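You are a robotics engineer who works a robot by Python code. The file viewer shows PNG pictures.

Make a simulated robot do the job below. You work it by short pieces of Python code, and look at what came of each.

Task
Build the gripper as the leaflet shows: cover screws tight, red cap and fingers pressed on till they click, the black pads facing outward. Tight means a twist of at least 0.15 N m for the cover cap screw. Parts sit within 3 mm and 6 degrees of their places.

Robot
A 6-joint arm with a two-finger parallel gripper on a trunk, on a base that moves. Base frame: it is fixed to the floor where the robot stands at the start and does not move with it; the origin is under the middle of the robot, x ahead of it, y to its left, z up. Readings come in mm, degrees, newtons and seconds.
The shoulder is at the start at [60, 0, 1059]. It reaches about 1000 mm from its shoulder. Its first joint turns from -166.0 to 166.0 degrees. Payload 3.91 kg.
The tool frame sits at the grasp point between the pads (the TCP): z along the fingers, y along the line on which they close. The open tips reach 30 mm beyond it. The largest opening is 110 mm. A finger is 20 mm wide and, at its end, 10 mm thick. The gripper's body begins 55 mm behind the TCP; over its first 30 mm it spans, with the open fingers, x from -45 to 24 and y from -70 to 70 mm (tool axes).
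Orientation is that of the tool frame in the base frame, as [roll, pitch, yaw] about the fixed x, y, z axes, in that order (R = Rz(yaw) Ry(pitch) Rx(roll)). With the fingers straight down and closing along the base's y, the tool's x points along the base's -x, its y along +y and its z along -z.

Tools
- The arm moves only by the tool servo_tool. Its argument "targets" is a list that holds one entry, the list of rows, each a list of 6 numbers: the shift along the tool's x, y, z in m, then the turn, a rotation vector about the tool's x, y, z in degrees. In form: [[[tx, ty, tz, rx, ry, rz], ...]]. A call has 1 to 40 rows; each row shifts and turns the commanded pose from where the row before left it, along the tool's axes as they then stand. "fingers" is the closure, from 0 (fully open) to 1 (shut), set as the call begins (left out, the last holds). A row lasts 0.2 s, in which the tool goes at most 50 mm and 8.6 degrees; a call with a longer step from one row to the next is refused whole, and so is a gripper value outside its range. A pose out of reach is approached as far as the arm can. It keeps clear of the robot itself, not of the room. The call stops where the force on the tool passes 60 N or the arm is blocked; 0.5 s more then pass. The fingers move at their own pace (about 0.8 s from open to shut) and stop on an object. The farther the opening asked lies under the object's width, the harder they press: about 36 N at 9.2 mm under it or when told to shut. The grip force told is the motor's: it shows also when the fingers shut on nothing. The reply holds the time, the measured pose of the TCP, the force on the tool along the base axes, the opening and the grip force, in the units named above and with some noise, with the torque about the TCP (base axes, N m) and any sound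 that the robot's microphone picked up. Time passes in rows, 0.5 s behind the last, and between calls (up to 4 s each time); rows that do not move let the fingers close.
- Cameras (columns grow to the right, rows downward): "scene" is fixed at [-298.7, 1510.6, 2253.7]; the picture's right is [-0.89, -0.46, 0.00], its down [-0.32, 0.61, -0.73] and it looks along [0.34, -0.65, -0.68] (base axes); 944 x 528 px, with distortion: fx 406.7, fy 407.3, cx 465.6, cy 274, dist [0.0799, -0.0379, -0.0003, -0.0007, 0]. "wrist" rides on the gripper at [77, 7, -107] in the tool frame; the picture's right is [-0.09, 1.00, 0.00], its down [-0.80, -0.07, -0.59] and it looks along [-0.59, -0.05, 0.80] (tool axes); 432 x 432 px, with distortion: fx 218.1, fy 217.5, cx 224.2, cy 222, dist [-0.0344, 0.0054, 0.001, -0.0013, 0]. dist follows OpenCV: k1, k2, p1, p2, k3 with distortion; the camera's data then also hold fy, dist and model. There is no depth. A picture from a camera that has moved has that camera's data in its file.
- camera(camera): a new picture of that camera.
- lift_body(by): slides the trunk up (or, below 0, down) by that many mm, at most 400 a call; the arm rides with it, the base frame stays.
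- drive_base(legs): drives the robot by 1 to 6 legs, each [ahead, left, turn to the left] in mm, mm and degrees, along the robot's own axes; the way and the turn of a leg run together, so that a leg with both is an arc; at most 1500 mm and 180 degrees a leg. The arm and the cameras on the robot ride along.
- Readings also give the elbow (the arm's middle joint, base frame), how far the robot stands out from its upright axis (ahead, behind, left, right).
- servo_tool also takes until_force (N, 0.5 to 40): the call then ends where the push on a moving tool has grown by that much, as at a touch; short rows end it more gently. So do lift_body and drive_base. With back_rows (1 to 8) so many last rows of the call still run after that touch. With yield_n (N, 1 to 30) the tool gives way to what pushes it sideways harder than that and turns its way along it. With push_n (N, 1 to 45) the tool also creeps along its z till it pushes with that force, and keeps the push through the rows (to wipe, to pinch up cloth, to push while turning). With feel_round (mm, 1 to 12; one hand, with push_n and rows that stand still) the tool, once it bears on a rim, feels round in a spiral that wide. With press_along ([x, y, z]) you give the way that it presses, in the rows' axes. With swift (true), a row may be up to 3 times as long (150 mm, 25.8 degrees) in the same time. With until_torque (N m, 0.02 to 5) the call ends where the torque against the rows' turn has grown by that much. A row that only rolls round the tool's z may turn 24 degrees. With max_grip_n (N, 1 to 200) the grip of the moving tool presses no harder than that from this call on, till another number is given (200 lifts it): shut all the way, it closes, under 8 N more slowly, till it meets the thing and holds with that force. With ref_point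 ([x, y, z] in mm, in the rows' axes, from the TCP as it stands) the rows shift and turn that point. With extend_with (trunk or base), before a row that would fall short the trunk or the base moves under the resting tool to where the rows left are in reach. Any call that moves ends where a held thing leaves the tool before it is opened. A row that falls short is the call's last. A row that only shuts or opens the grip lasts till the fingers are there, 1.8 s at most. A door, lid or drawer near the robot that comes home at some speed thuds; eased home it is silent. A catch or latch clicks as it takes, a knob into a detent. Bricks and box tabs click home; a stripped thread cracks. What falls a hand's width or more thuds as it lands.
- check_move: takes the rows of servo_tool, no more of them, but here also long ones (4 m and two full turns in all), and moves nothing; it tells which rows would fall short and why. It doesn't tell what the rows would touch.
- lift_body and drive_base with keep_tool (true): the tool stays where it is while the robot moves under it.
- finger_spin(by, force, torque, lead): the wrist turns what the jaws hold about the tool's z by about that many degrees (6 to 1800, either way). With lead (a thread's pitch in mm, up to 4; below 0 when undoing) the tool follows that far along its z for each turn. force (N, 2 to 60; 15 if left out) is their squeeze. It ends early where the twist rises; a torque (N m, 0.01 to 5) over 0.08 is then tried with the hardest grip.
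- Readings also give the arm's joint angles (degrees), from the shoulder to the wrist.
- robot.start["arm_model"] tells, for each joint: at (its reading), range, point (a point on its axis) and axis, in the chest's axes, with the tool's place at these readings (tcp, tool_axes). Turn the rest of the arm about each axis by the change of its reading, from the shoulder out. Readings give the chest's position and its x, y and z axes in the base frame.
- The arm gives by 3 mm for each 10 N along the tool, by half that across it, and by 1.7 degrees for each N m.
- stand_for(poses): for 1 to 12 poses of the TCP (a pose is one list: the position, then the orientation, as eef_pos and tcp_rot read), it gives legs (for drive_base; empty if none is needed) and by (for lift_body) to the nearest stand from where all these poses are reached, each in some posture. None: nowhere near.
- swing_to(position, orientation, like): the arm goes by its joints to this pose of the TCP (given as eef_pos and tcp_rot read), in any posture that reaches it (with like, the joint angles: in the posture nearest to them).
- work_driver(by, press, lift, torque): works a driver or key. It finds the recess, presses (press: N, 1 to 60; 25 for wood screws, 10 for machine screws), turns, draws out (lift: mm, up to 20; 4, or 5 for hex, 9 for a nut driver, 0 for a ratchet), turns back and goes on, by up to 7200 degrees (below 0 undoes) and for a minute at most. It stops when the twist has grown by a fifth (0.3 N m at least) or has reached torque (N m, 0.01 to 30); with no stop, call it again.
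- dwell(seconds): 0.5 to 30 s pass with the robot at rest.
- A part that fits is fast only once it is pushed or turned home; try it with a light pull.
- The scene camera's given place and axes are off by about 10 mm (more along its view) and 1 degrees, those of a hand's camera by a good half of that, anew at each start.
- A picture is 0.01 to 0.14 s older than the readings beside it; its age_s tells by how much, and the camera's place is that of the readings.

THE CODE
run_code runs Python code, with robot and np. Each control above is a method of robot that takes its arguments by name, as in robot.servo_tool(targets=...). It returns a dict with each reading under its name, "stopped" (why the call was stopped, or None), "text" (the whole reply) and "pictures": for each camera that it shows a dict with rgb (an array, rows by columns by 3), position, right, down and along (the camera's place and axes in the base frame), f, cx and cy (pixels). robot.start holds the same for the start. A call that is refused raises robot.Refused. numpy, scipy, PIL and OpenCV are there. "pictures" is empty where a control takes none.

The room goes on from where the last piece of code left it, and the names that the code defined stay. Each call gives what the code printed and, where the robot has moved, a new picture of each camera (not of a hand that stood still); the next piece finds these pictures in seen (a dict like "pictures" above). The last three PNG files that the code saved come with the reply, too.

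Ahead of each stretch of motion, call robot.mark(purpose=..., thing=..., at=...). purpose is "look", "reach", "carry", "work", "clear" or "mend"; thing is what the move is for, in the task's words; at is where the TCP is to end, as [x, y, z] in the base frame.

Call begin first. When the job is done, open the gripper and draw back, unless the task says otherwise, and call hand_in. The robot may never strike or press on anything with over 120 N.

Request:
begin()

```text
The code runs in /workdir/runs/start0.
t: 0.0
eef_pos: [498.3, -103.4, 1160.6]
tcp_rot: [180.0, -0.1, 180.0]
ft_force: [0.4, -1.1, 1.0]
wrist_torque: [0.04, 0.01, 0.02]
width: 110.0
finger_force: 0.0
joint angles: [4.9, 19.8, 0.0, 80.8, 0.0, 79.4, -4.9]
elbow: [158.3, -7.4, 1480.3]
trunk travel left (down, up): [-474.0, 66.0]
robot x, y, heading: [-2.5, 0.3, 0.1]
stands out: [542.0, 280.0, 280.0, 280.0]
chest position: [2.1, -0.5, 1058.9]
chest axes: [[1.0, 0.0, -0.0008], [0.0, 1.0, 0.0002], [0.0008, -0.0002, 1.0]]
at 0 s; pictures: scene, wrist
```

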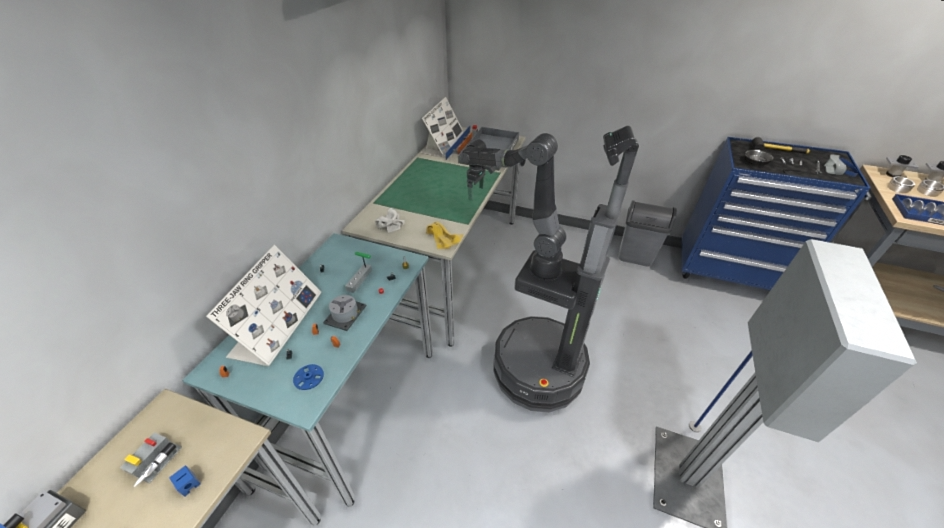

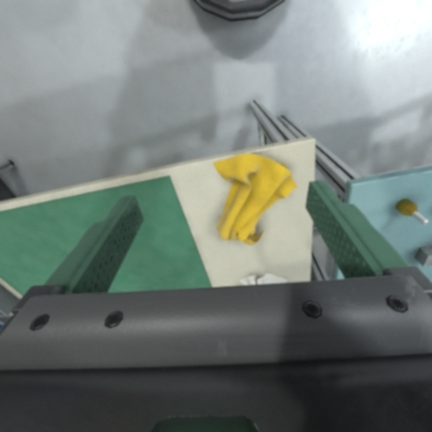

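```python
import numpy as np, cv2
from PIL import Image
s=robot.start
for k,v in s.items():
    if k not in('pictures',): print(k, v)
for k,v in s['pictures'].items():
    print(k,{a:b for a,b in v.items() if a!='rgb'})
im=s['pictures']['scene']['rgb']
Image.fromarray(im[220:440,170:450]).resize((1400,1100),Image.LANCZOS).save('a.png')
print([m for m in dir(robot) if not m.startswith('_')])
```

```text
stopped None
text t: 0.0
eef_pos: [498.3, -103.4, 1160.6]
tcp_rot: [180.0, -0.1, 180.0]
ft_force: [0.4, -1.1, 1.0]
wrist_torque: [0.04, 0.01, 0.02]
width: 110.0
finger_force: 0.0
joint angles: [4.9, 19.8, 0.0, 80.8, 0.0, 79.4, -4.9]
elbow: [158.3, -7.4, 1480.3]
trunk travel left (down, up): [-474.0, 66.0]
robot x, y, heading: [-2.5, 0.3, 0.1]
stands out: [542.0, 280.0, 280.0, 280.0]
chest position: [2.1, -0.5, 1058.9]
chest axes: [[1.0, 0.0, -0.0008], [0.0, 1.0, 0.0002], [0.0008, -0.0002, 1.0]]
t 0.0
eef_pos [498.3, -103.4, 1160.6]
tcp_rot [180.0, -0.1, 180.0]
ft_force [0.4, -1.1, 1.0]
wrist_torque [0.04, 0.01, 0.02]
width 110.0
finger_force 0.0
joint angles [4.9, 19.8, 0.0, 80.8, 0.0, 79.4, -4.9]
elbow [158.3, -7.4, 1480.3]
trunk travel left (down, up) [-474.0, 66.0]
robot x, y, heading [-2.5, 0.3, 0.1]
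stands out [542.0, 280.0, 280.0, 280.0]
chest position [2.1, -0.5, 1058.9]
chest axes [[1.0, 0.0, -0.0008], [0.0, 1.0, 0.0002], [0.0008, -0.0002, 1.0]]
arm_model {'at': [4.92, 19.77, 0.0, 80.79, 0.0, 79.44, -4.92], 'range': [[-164.0, 164.0], [-84.0, 118.0], [0.0, 0.0], [2.0, 152.0], [-164.0, 164.0], [-115.0, 115.0], [-172.0, 172.0]], 'point': [[59.3, 0.2, -179.8], [59.2, 0.2, 0.2], [102.6, -3.5, 121.6], [156.9, -8.2, 421.8], [260.7, -17.1, 351.6], [494.9, -102.6, 306.9], [494.9, -102.6, 236.9]], 'axis': [[0.0008, -0.0002, -1.0], [0.0857, 0.9963, -0.0001], [0.0, 0.0, 0.0], [0.0857, 0.9963, -0.0001], [0.9796, -0.0843, -0.1826], [0.0857, 0.9963, -0.0002], [0.0007, -0.0003, -1.0]], 'slides': [False, False, False, False, False, False, False], 'tcp': [495.0, -102.6, 101.9], 'tool_axes': [[-1.0, 0.0, -0.0007], [0.0, 1.0, -0.0003], [0.0007, -0.0003, -1.0]]}
scene {'position': array([-298.7, 1510.6, 2253.7]), 'right': array([-0.8872, -0.4614,  0.    ]), 'down': array([-0.3153,  0.6063, -0.7301]), 'along': array([ 0.3368, -0.6477, -0.6834]), 'f': 406.7, 'cx': 465.6, 'cy': 274.0, 'fy': 407.3, 'dist': array([ 0.0799, -0.0379, -0.0003, -0.0007,  0.    ]), 'model': 'radial', 'age_s': 0.047}
wrist {'position': array([ 418.6,  -97.2, 1267.1]), 'right': array([ 8.750e-02,  9.961e-01, -2.000e-04]), 'down': array([ 0.8016, -0.0703,  0.5938]), 'along': array([ 0.5915, -0.0521, -0.8046]), 'f': 218.1, 'cx': 224.2, 'cy': 222.0, 'fy': 217.5, 'dist': array([-0.0344,  0.0054,  0.001 , -0.0013,  0.    ]), 'model': 'radial', 'age_s': 0.047}
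['Refused', 'start']
at 0 s; pictures: a.png
```

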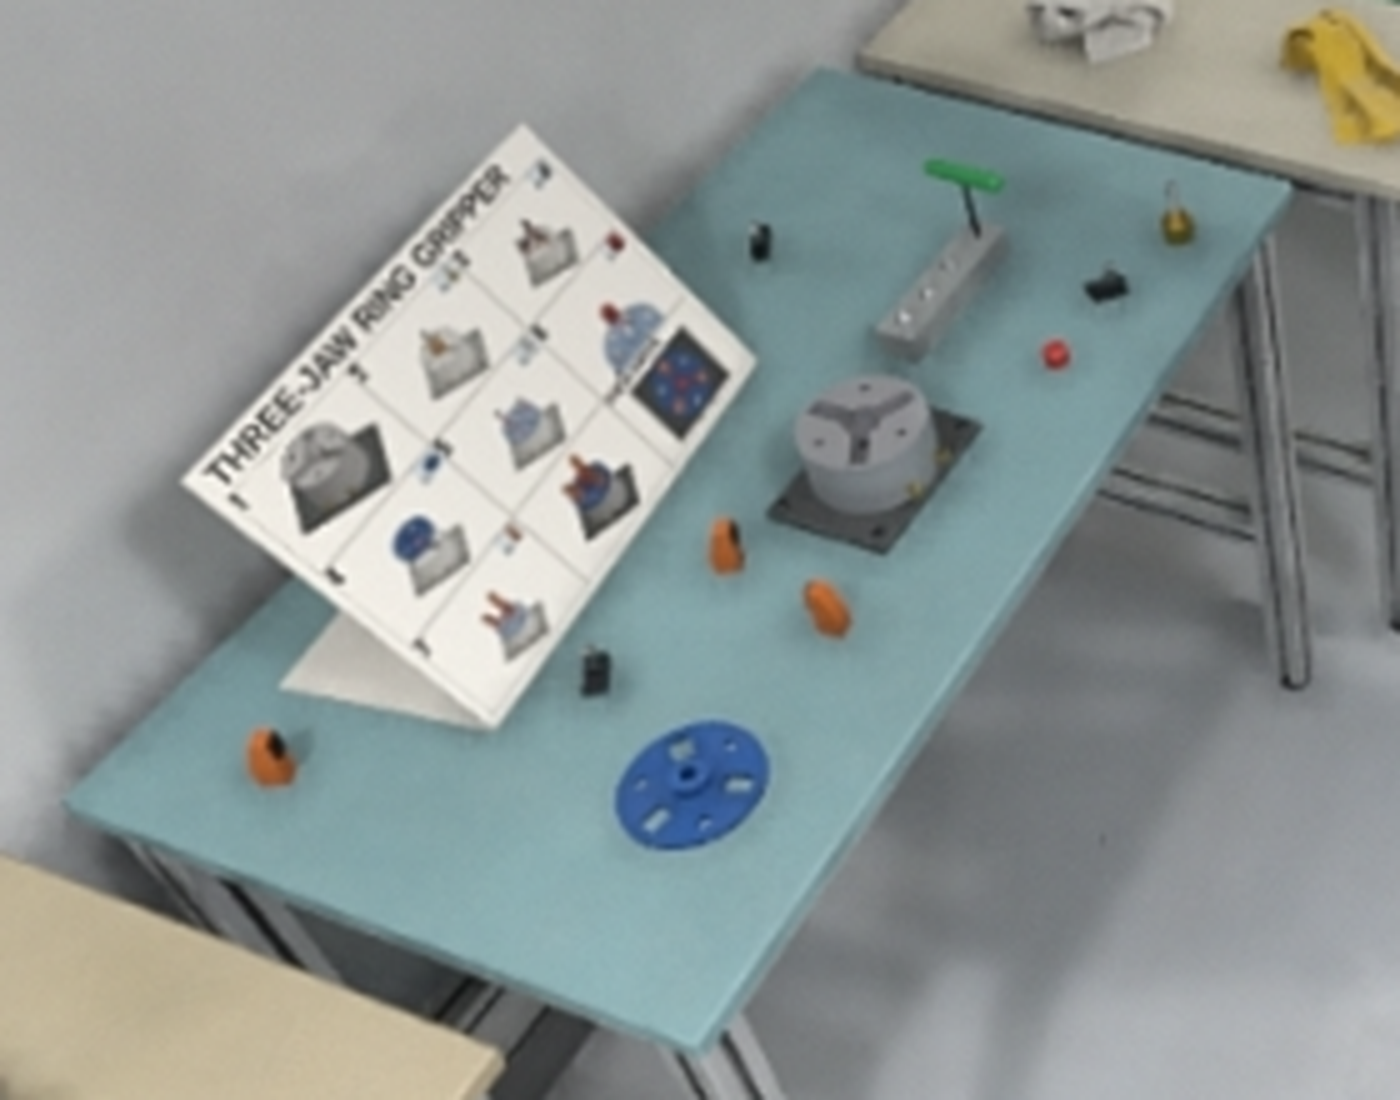

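```python
from scipy.spatial.transform import Rotation as Rot
def Kd(p):
    return np.array([[p['f'],0,p['cx']],[0,p.get('fy',p['f']),p['cy']],[0,0,1.]]), np.array(p['dist'],float)
def Rc(p):
    M=np.array([p['right'],p['down'],p['along']],float).T
    u,_,vt=np.linalg.svd(M); return u@vt
def ray(p,uv):
    K,d=Kd(p)
    x=cv2.undistortPointsIter(np.array(uv,float).reshape(-1,1,2),K,d,None,None,(3,100,1e-10)).reshape(2)
    v=Rc(p)@np.array([x[0],x[1],1]); return v/np.linalg.norm(v)
def onz(p,uv,z):
    r=ray(p,uv); o=np.array(p['position'],float); return o+r*(z-o[2])/r[2]
def proj(p,X):
    K,d=Kd(p); X=np.array(X,float).reshape(-1,3)
    Xc=(X-np.array(p['position']))@Rc(p)
    return cv2.projectPoints(Xc,np.zeros(3),np.zeros(3),K,d)[0].reshape(-1,2)
def tri(obs):
    A=np.zeros((3,3));b=np.zeros(3)
    for p,uv in obs:
        r=ray(p,uv);M=np.eye(3)-np.outer(r,r);A+=M;b+=M@np.array(p['position'])
    X=np.linalg.solve(A,b)
    return X,[np.round(proj(p,X)[0]-uv,1) for p,uv in obs]
np.set_printoptions(precision=2,suppress=True)
S0=s['pictures']['scene'];W0=s['pictures']['wrist']
print(tri([(S0,(427.5,256.5)),(W0,(349,181))]))
print(tri([(S0,(405.3,265)),(W0,(406,207))]))
print(tri([(S0,(451,258)),(W0,(314,139))]))
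r=robot.camera(camera='scene'); print(r.keys(), r['text'])
```

```text
(array([639.44, 148.99, 846.75]), [array([-0.4, -0.3]), array([-0.1, -1.2])])
(array([695.7 , 276.97, 869.31]), [array([-1., -1.]), array([-0.2, -3.3])])
(array([548.24,  70.54, 815.7 ]), [array([-1.5, -0.7]), array([-0.7, -4.5])])
dict_keys(['stopped', 'text', 'taken', 'pictures']) taken
at 0 s; pictures: none, as the robot has not moved
```

```python
def avgpic(cam,n=8):
    ps=[robot.camera(camera=cam)['pictures'][cam] for i in range(n)]
    p=dict(ps[-1]); p['rgb']=np.mean([q['rgb'].astype(float) for q in ps],0)
    for k in('position','right','down','along'): p[k]=np.mean([q[k] for q in ps],0)
    return p
def crop(p,x0,y0,x1,y1,sc,name,gam=1.0):
    im=np.clip(p['rgb'],0,255)[y0:y1,x0:x1].astype(np.float32)
    im=cv2.resize(im,None,fx=sc,fy=sc,interpolation=cv2.INTER_CUBIC)
    im=(np.clip(im/255,0,1)**gam*255).astype(np.uint8)
    Image.fromarray(im).save(name); return im
SA=avgpic('scene',12)
print(np.abs(SA['rgb']-S0['rgb']).mean())
crop(SA,195,235,335,375,9,'a.png')
crop(SA,275,240,425,400,8,'b.png')
pts={'c1':(1290,185),'c2':(820,68),'c3':(65,803),'c4':(700,1045),'house':(872,478),'piston':(1178,235),'jaw1':(1107,293),'jaw2':(760,255),'jaw3':(595,688),'cap':(1056,360),'f1':(727,565),'f2':(832,625),'f3':(272,778),'cover':(692,787),'rackA':(905,355),'rackB':(990,255),'leafL':(493,728),'leafR':(757,360),'pl1':(768,516),'pl2':(885,552),'pl3':(982,424)}
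for k,(u,v) in pts.items(): print(k,onz(SA,(170+u/5-.4,220+v/5-.4),850))
```

```text
0.705643509155824
c1 [633.38 153.62 850.  ]
c2 [1202.59  225.05  850.  ]
c3 [1084.07 1213.82  850.  ]
c4 [ 513.95 1145.41  850.  ]
house [755.57 675.83 850.  ]
piston [694.2  274.11 850.  ]
jaw1 [708.68 378.75 850.  ]
jaw2 [1049.19  493.21  850.  ]
jaw3 [805.75 955.39 850.  ]
cap [697.91 478.13 850.  ]
f1 [800.7  810.42 850.  ]
f2 [677.72 819.58 850.  ]
f3 [ 963.94 1128.93  850.  ]
cover [669.41 990.42 850.  ]
rackA [829.91 538.86 850.  ]
rackB [845.61 387.13 850.  ]
leafL [ 848.73 1019.88  850.  ]
leafR [949.71 608.34 850.  ]
pl1 [807.47 752.29 850.  ]
pl2 [689.57 737.68 850.  ]
pl3 [708.97 577.5  850.  ]
at 0 s; pictures: a.png, b.png
```

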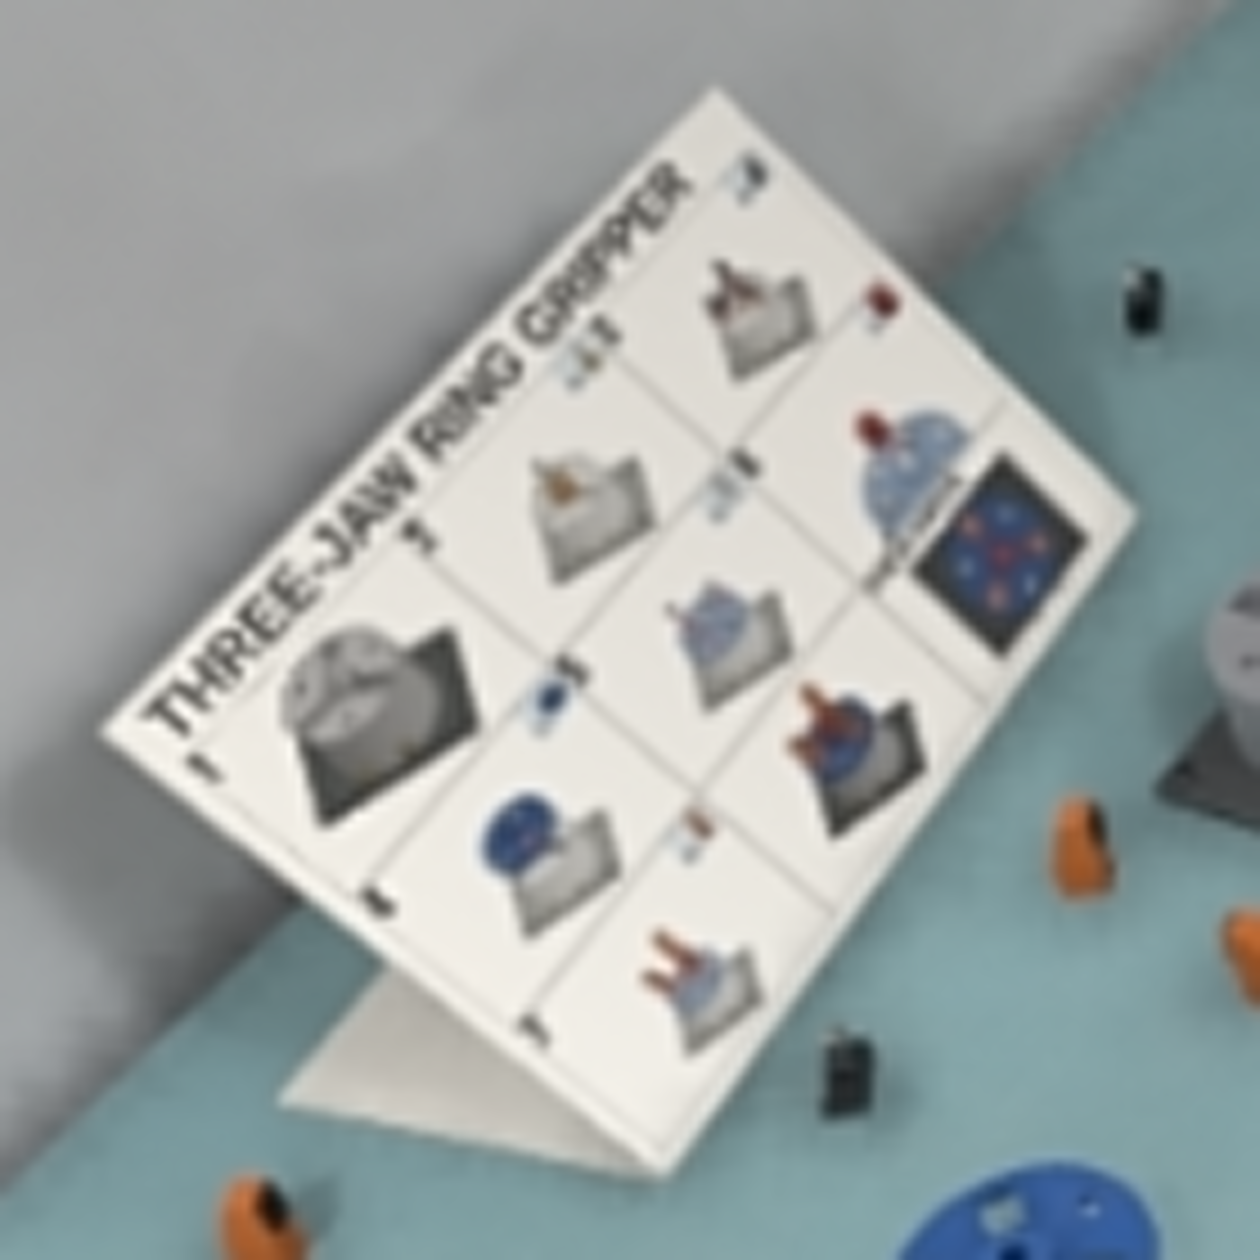

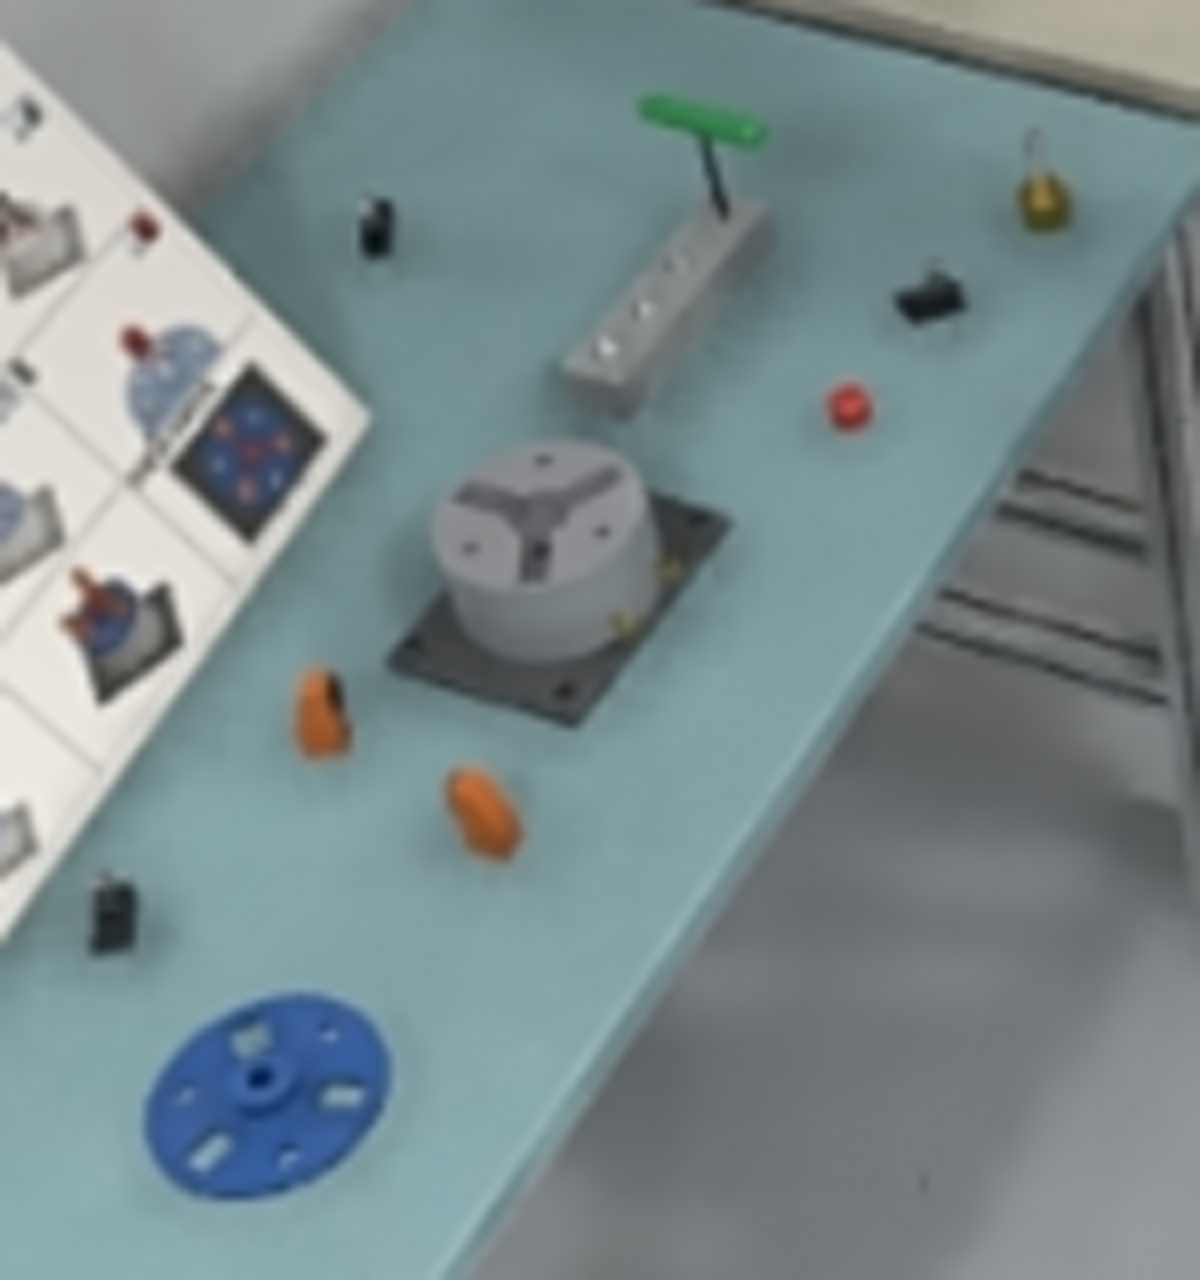

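```python
for uv in [(656,428),(722,434),(654,510),(696,427),(352,503),(430,356),(451,345)]: print(uv,onz(SA,uv,0))
AM=s['arm_model']
def fk_local(q):
    T=np.eye(4)
    for i in range(7):
        ax=np.array(AM['axis'][i]);
        if np.linalg.norm(ax)<.5: continue
        R=Rot.from_rotvec(ax/np.linalg.norm(ax)*np.radians(q[i]-AM['at'][i])).as_matrix()
        p=np.array(AM['point'][i]);M=np.eye(4);M[:3,:3]=R;M[:3,3]=p-R@p;T=T@M
    E=np.eye(4);E[:3,:3]=np.array(AM['tool_axes']).T;E[:3,3]=AM['tcp']
    return T@E
for q2,q4 in [(80,2),(70,20),(60,30),(60,40),(50,60)]:
    print(q2,q4,fk_local([0,q2,0,q4,0,180-q2-q4,0])[:3,3],fk_local([0,q2,0,q4,0,180-q2-q4,0])[:3,2])
P=[[694,274,880],[1049,493,880],[964,1129,900],[756,676,960],[669,990,880],[756,676,1100]]
print(robot.stand_for(poses=[p+[180,0,187-360] for p in P])['text'])
print(robot.stand_for(poses=[p+[180,0,187-360] for p in P if p[1]<1100])['text'])
ps=[robot.camera(camera='wrist')['pictures']['wrist'] for i in range(5)]
for p in ps: print(p['position'],p['right'],p['age_s'])
print(np.std([p['rgb'].astype(float) for p in ps],0).mean())
```

```text
(656, 428) [-739.12   10.12    0.  ]
(722, 434) [-1064.12  -127.05     0.  ]
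(654, 510) [-792.59  451.27    0.  ]
(696, 427) [-934.91 -102.85    0.  ]
(352, 503) [ 544.13 1116.98    0.  ]
(430, 356) [654.36 191.03   0.  ]
(451, 345) [573.88  48.38   0.  ]
80 2 [837.44 -64.84 -79.75] [ 0. -0. -1.]
70 20 [806.15 -64.84 -60.23] [ 0. -0. -1.]
60 30 [766.53 -64.83   3.98] [ 0. -0. -1.]
60 40 [752.42 -64.85 -57.79] [ 0. -0. -1.]
50 60 [677.63 -64.85 -59.81] [ 0. -0. -1.]
legs: [[375.0, 675.0, 0.0]]
by: 0.0
legs: [[375.0, 450.0, 0.0]]
by: 0.0
[ 418.6  -97.2 1267.1] [ 0.09  1.   -0.  ] 0.047
[ 418.6  -97.2 1267.1] [ 0.09  1.   -0.  ] 0.047
[ 418.6  -97.2 1267.1] [ 0.09  1.   -0.  ] 0.047
[ 418.6  -97.2 1267.1] [ 0.09  1.   -0.  ] 0.047
[ 418.6  -97.2 1267.1] [ 0.09  1.   -0.  ] 0.047
2.6590856355165586
at 0 s; pictures: scene, wrist
```

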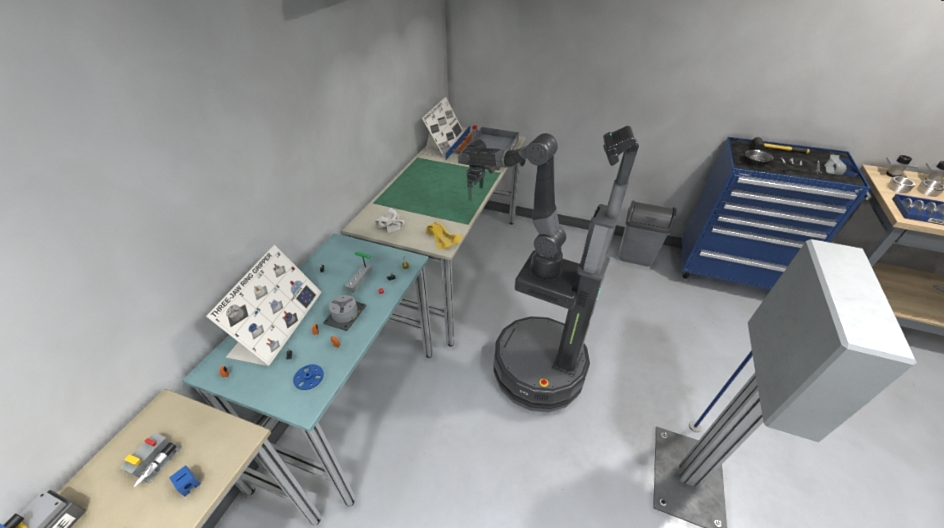

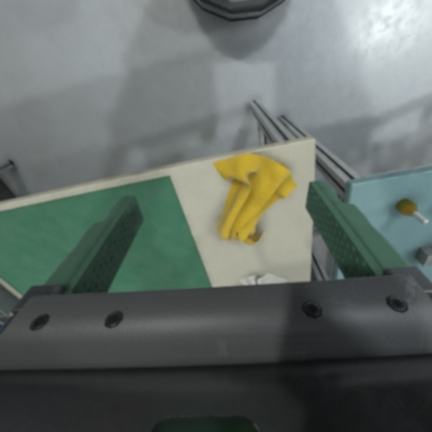

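```python
th=np.radians(7)
V=np.array([[np.sin(th)/th,-(1-np.cos(th))/th],[(1-np.cos(th))/th,np.sin(th)/th]])
al=np.linalg.solve(V,[272,668])
robot.mark(purpose="reach",thing="work table with the gripper parts",at=[779,626,1160])
r=robot.drive_base(legs=[[float(al[0]),float(al[1]),7]]);print(r['text'])
last=r
W1=avgpic('wrist',10); crop(W1,0,0,432,300,3,'a.png');R1=r
```

```text
t: 4.1
eef_pos: [779.0, 634.0, 1159.9]
tcp_rot: [180.0, -0.1, -173.2]
ft_force: [-0.1, -0.3, -0.4]
wrist_torque: [-0.01, 0.0, -0.03]
width: 110.0
finger_force: 0.0
joint angles: [4.9, 19.8, 0.0, 80.7, 0.0, 79.5, -4.9]
elbow: [430.8, 686.1, 1478.7]
trunk travel left (down, up): [-474.0, 66.0]
robot x, y, heading: [272.5, 679.9, 6.9]
stands out: [542.0, 280.0, 280.0, 280.0]
chest position: [275.2, 677.4, 1058.7]
chest axes: [[0.993, 0.118, -0.0007], [-0.118, 0.993, 0.0005], [0.0007, -0.0004, 1.0]]
at 4 s; pictures: scene, wrist, a.png
```

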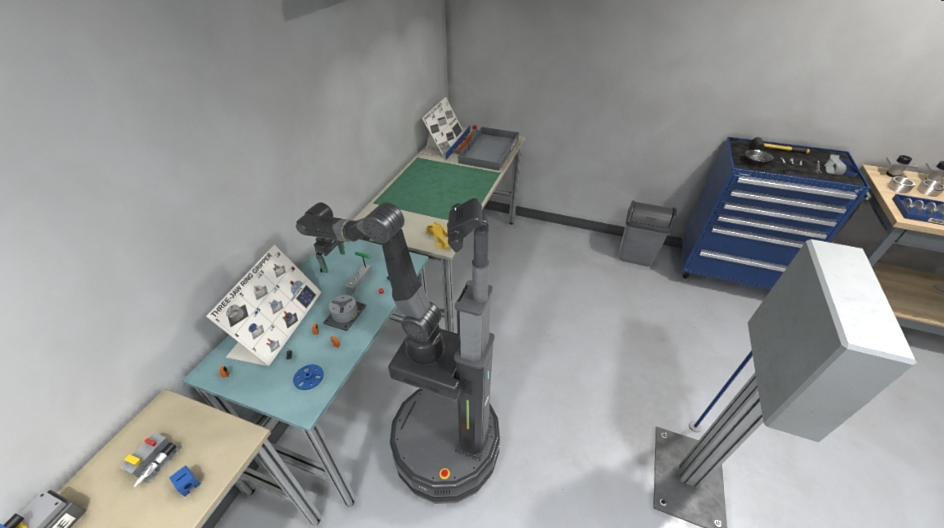

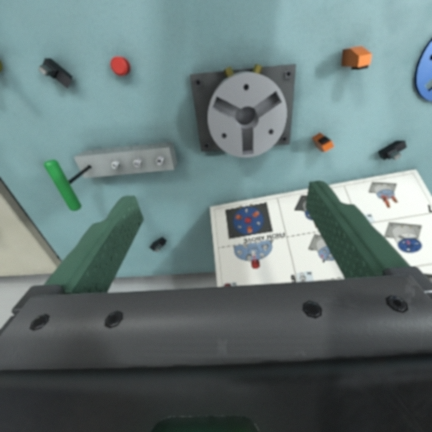

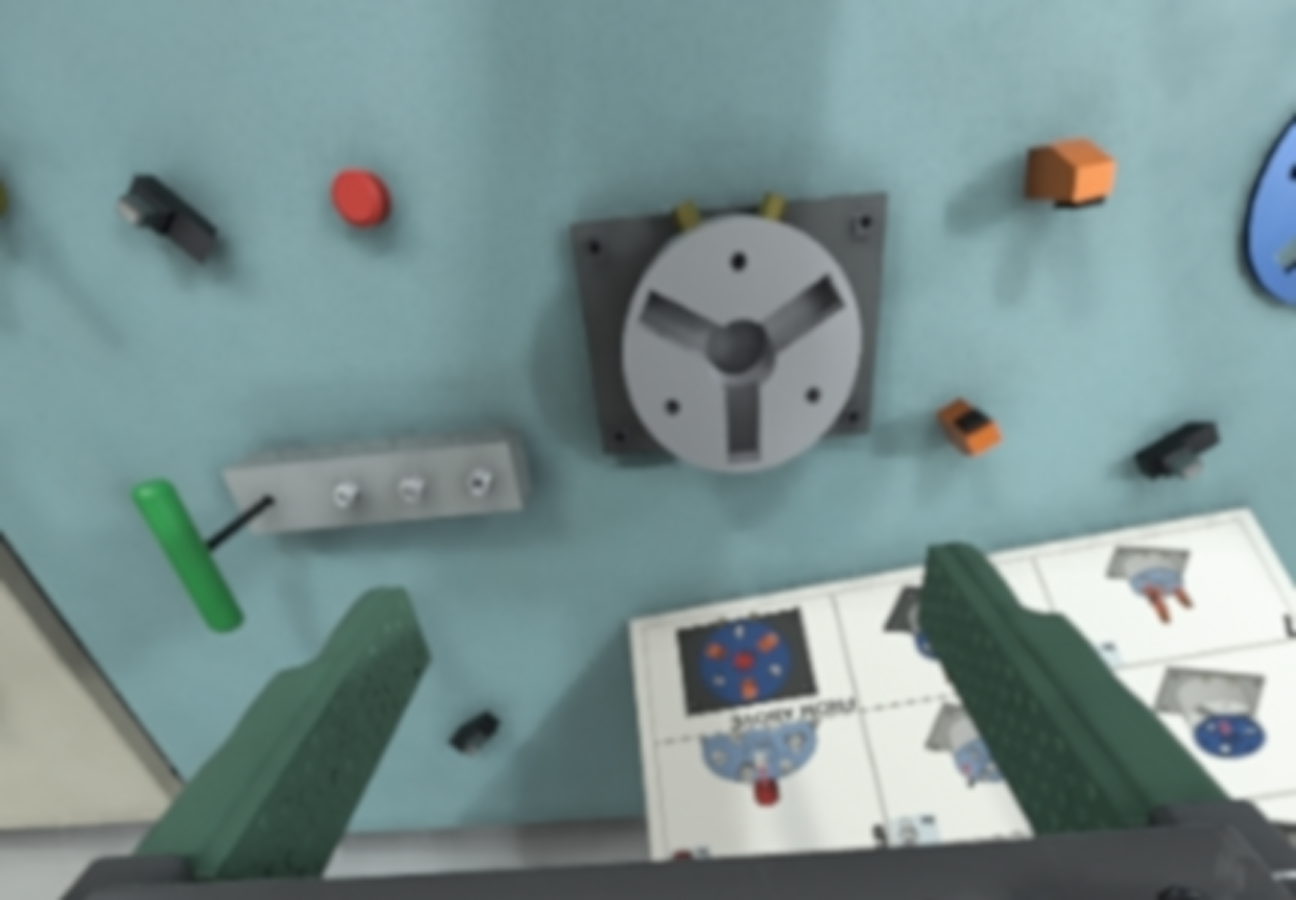

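```python
A=tri([(W1,(209.5,206.5)),(SA,(321,292))]);B=tri([(W1,(416.5,169)),(SA,(268.8,365.4))]);print(A,B)
A=A[0];B=B[0];e=(B-A)/np.linalg.norm(B-A)
tops=[]
for P0,uv in[(A,(274.2,244.2)),(B,(205.6,315.8))]:
    rr=ray(SA,uv);o=SA['position'];t=((P0-o)@e)/(rr@e);tops.append(o+t*rr);print(o+t*rr)
print(tri([(W1,(247,115)),(SA,(275+541/8-.5,240+514/8-.5))]))
print(tri([(W1,(63,185)),(SA,(275+703/8-.5,240+120/8-.5))]))
def RR(rpy): return Rot.from_euler('xyz',rpy,degrees=True)
def pose(r): return np.array(r['eef_pos'],float),RR(r['tcp_rot'])
def down(h,tilt=0):
    # h: heading (deg) in which the hand camera looks; tilt>0 tips the fingers toward that heading
    return Rot.from_euler('z',h,degrees=True)*Rot.from_euler('y',-tilt,degrees=True)*RR([180,0,180])
from scipy.spatial.transform import Slerp
def rows_from(poses):
    rows=[]
    for (p0,R0),(p1,R1) in zip(poses[:-1],poses[1:]):
        rows.append([float(x) for x in np.r_[R0.inv().apply(p1-p0)/1000,np.degrees((R0.inv()*R1).as_rotvec())]])
    return rows
def path(start,wps,v=45,w=8,blend=25):
    # dense polyline with rounded corners, eased at both ends
    P=[start]+[(np.array(p,float),R) for p,R in wps]
    dp=[];dq=[]
    for (p0,R0),(p1,R1) in zip(P[:-1],P[1:]):
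        L=max(np.linalg.norm(p1-p0)/v,np.degrees((R0.inv()*R1).magnitude())/w,0.02)
        n=max(int(L*50),1);ts=np.arange(n)/n
        sl=Slerp([0,1],Rot.concatenate([R0,R1]))
        dp+=list(p0+np.outer(ts,p1-p0));dq+=list(sl(ts).as_quat())
    dp.append(P[-1][0]);dq.append(P[-1][1].as_quat())
    dp=np.array(dp);dq=np.array(dq)
    for i in range(1,len(dq)):
        if dq[i]@dq[i-1]<0:dq[i]*=-1
    k=max(int(blend/v*50),1)
    D=np.c_[dp,dq];D=np.r_[np.repeat(D[:1],2*k,0),D,np.repeat(D[-1:],2*k,0)]
    D=np.array([np.convolve(D[:,j],np.ones(2*k+1)/(2*k+1),'valid') for j in range(7)]).T
    n=int(np.ceil((len(D)-1)/49));idx=np.round(np.linspace(0,len(D)-1,n+1)).astype(int)
    return [(D[i,:3],Rot.from_quat(D[i,3:])) for i in idx]
def brief(r):
    print('t',r['t'],'pos',r['eef_pos'],'rot',r['tcp_rot'],'F',r['ft_force'],'T',r['wrist_torque'],'w',r['width'],'g',r['finger_force'],'q',r['joint angles'],'stop',r['stopped'])
    std={'stopped','text','t','eef_pos','tcp_rot','ft_force','wrist_torque','width','finger_force','joint angles','elbow','trunk travel left (down, up)','robot x, y, heading','stands out','chest position','chest axes','pictures'}
    for k in r:
        if k not in std: print('   ',k,':',r[k])
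def go(wps,v=45,w=8,blend=25,width=None,hold=0,check=False,start=None,**kw):
    global last
    rows=rows_from(path(start or pose(last),wps,v,w,blend))+[[0.]*6]*hold
    if check:
        print(len(rows),robot.check_move(targets=[rows])['text']);return
    if width is not None: kw['fingers']=float(np.clip(1-width/110,0,1))
    last=robot.servo_tool(targets=[rows],**kw);brief(last);return last
PICS={}
def snap(name,n=10):
    p=avgpic('wrist',n);p['tcp']=pose(last);p['width']=last['width'];PICS[name]=p;return p
W1['tcp']=pose(R1);W1['width']=110;PICS['W1']=W1
```

```text
(array([969.83, 600.5 , 834.24]), [array([-0.9, -2.6]), array([-1.3, -0.5])]) (array([ 852.36, 1021.21,  853.45]), [array([-0.8, -3.6]), array([-1.8, -0.8])])
[1119.86  630.63 1091.69]
[1008.51 1053.53 1100.55]
(array([762.55, 663.93, 911.05]), [array([-0.6, -0.9]), array([-0.4,  0. ])])
(array([877.1 , 362.48, 931.22]), [array([ 3.2, -0.4]), array([ 0.5, -0.8])])
at 4 s; pictures: none, as the robot has not moved
```

```python
wp=[([915,730,1108],down(14,35))]
go(wp,check=True)
robot.mark(purpose="look",thing="leaflet",at=[915,730,1108])
go(wp)
p=snap('leaf',16)
im=cv2.resize(p['rgb'][:290].astype(np.float32),None,fx=3.5,fy=3.5,interpolation=cv2.INTER_CUBIC)[::-1,::-1]
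Image.fromarray(np.clip(im,0,255).astype(np.uint8)).save('a.png')
```

```text
6 every row is in reach
t 5.7 pos [916.5, 730.3, 1106.4] rot [-179.9, 34.8, -165.9] F [0.1, -0.3, 0.2] T [-0.03, 0.01, -0.03] w 110.0 g 0.1 q [-3.3, 27.1, 0.0, 85.5, 3.9, 32.7, -6.6] stop None
    joints allow a turn about the tool's z of : [180.0, -160.0]
at 6 s; pictures: scene, wrist, a.png
```

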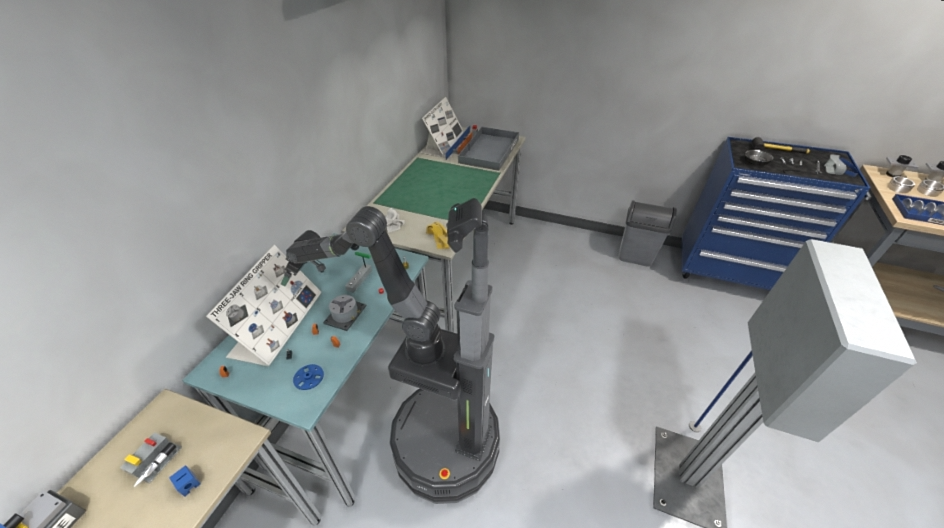

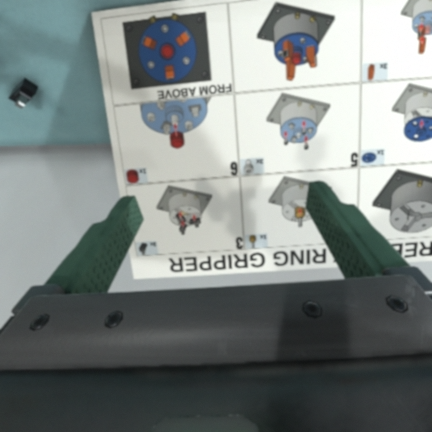

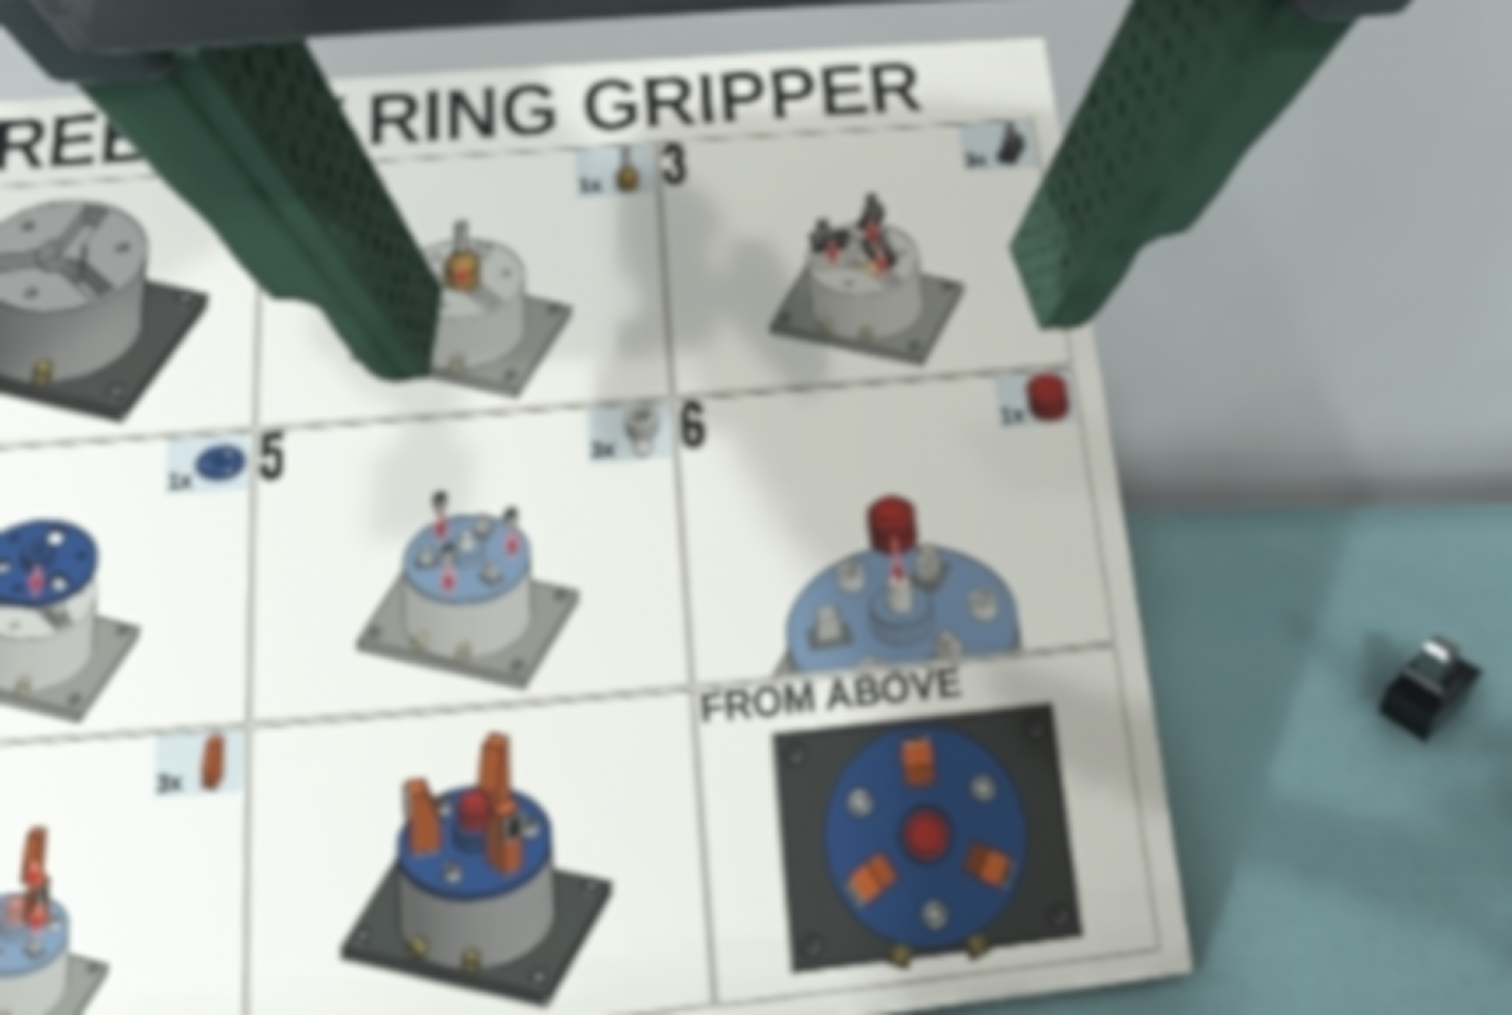

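```python
def sharp(im,sig=0.9,it=15):
    im=im.astype(np.float32)+1;e=im.copy()
    for i in range(it):
        e*=cv2.GaussianBlur(im/cv2.GaussianBlur(e,(0,0),sig),(0,0),sig)
    return e-1
def zoom(p,x0,y0,x1,y1,sc,name=None,gam=1.0,flip=False,pts=None,lines=None,sh=True,ticks=True):
    src=sharp(p['rgb']) if sh else p['rgb'].astype(np.float32)
    M=np.array([[sc,0,-x0*sc],[0,sc,-y0*sc]],float)   # pixel u -> (u-x0)*sc exactly
    im=cv2.warpAffine(src,M,(int((x1-x0)*sc),int((y1-y0)*sc)),flags=cv2.INTER_CUBIC)
    im=np.ascontiguousarray((np.clip(im/255,0,1)**gam*255).astype(np.uint8))
    if pts is not None:
        for u in proj(p,pts): cv2.circle(im,tuple(int(round(a)) for a in (u-[x0,y0])*sc),2,(255,0,255),-1)
    if lines is not None:
        for L in lines: cv2.polylines(im,[np.round((proj(p,L)-[x0,y0])*sc).astype(np.int32)],False,(255,0,255),1,cv2.LINE_AA)
    if flip: im=im[::-1,::-1]
    if name: Image.fromarray(im).save(name)
    return im
zoom(p,150,178,220,242,14,'a.png',0.8,True)
zoom(p,0,70,50,120,16,'b.png',0.5,True)
zoom(p,115,0,345,160,6,'c.png',0.8,True);
```

```text
at 6 s; pictures: a.png, b.png, c.png
```

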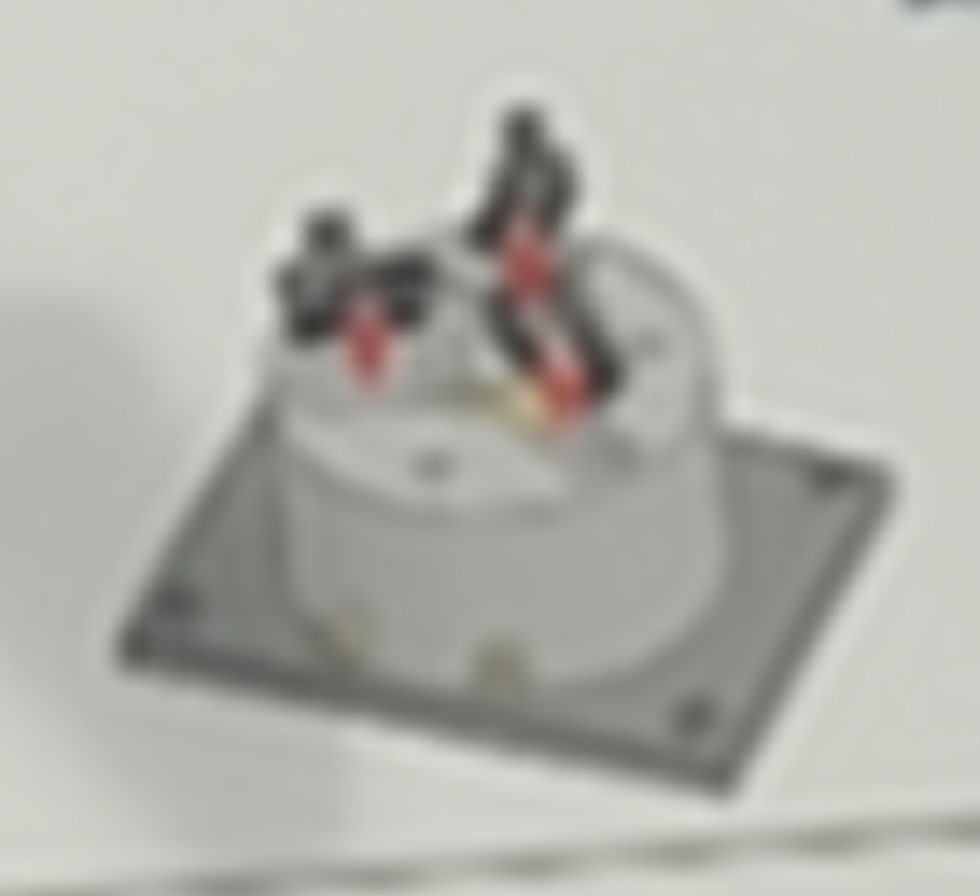

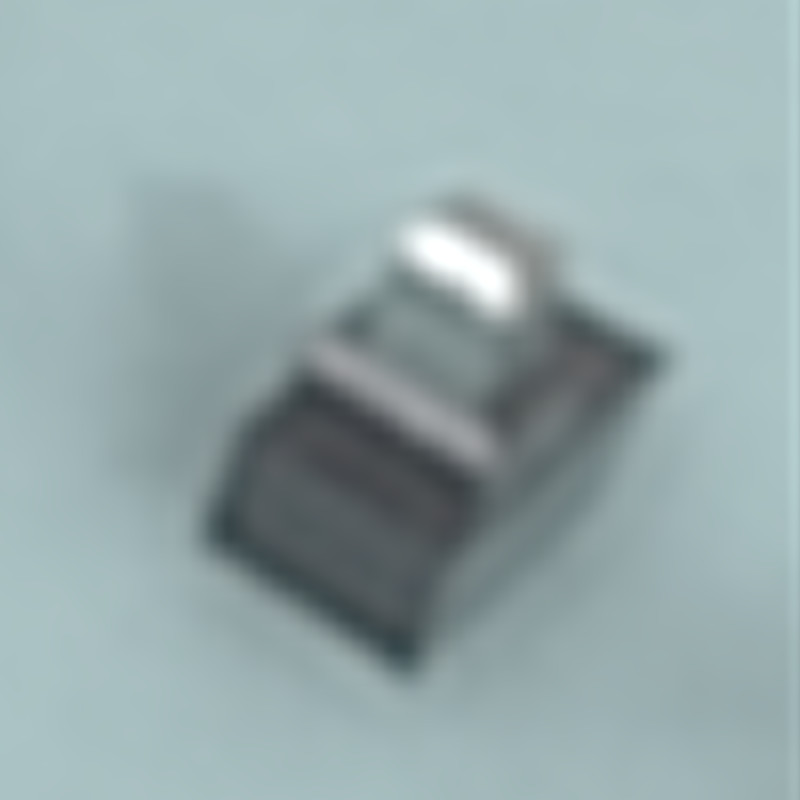

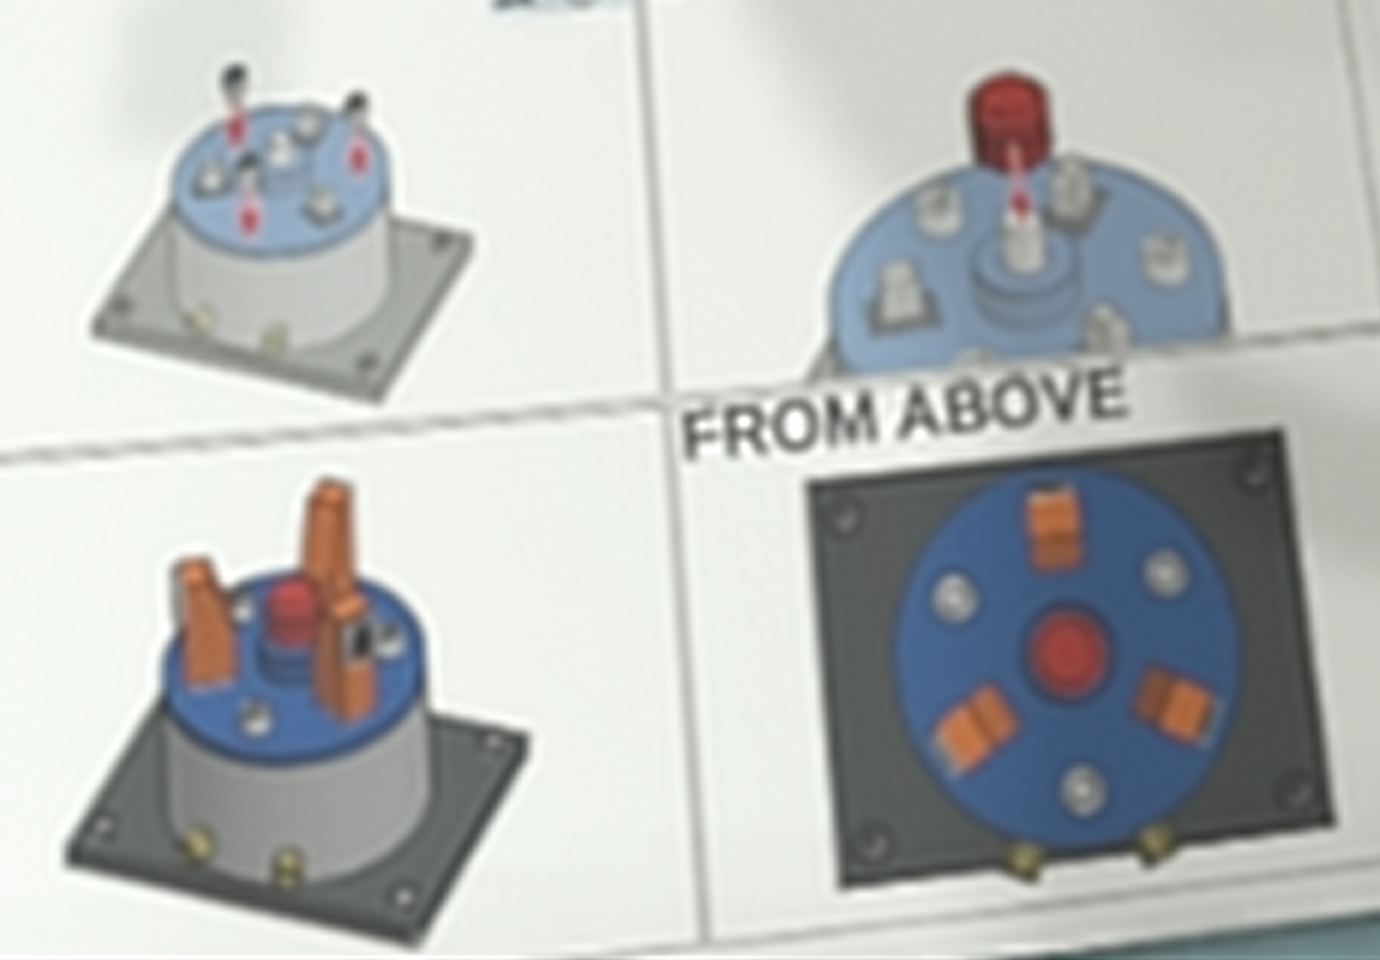

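```python
robot.mark(purpose="reach",thing="piston",at=[696,277,900])
go([([795,640,990],down(0))])
p=snap('h1',12)
for k,q in PICS.items():
    t,R=q['tcp'];print(k,R.inv().apply(q['position']-t),(R.inv()*Rot.from_matrix(Rc(q))).as_rotvec(degrees=True))
zoom(p,0,0,432,290,3.5,'a.png',0.8);zoom(p,160,10,340,190,7,'b.png',0.9);
```

```text
t 8.1 pos [795.4, 639.9, 993.2] rot [-180.0, 0.4, 179.9] F [0.4, -0.8, -0.2] T [0.05, 0.0, -0.01] w 110.0 g 0.0 q [4.3, 32.9, 0.0, 92.4, 0.0, 54.2, 2.6] stop None
    joints allow a turn about the tool's z of : [170.0, -170.0]
W1 [  77.32    4.26 -106.27] [-27.65 -30.27  91.54]
leaf [  78.56    6.57 -108.2 ] [-27.58 -30.23  91.49]
h1 [  78.56    5.46 -107.15] [-27.63 -30.04  91.46]
at 8 s; pictures: scene, wrist, a.png, b.png
```

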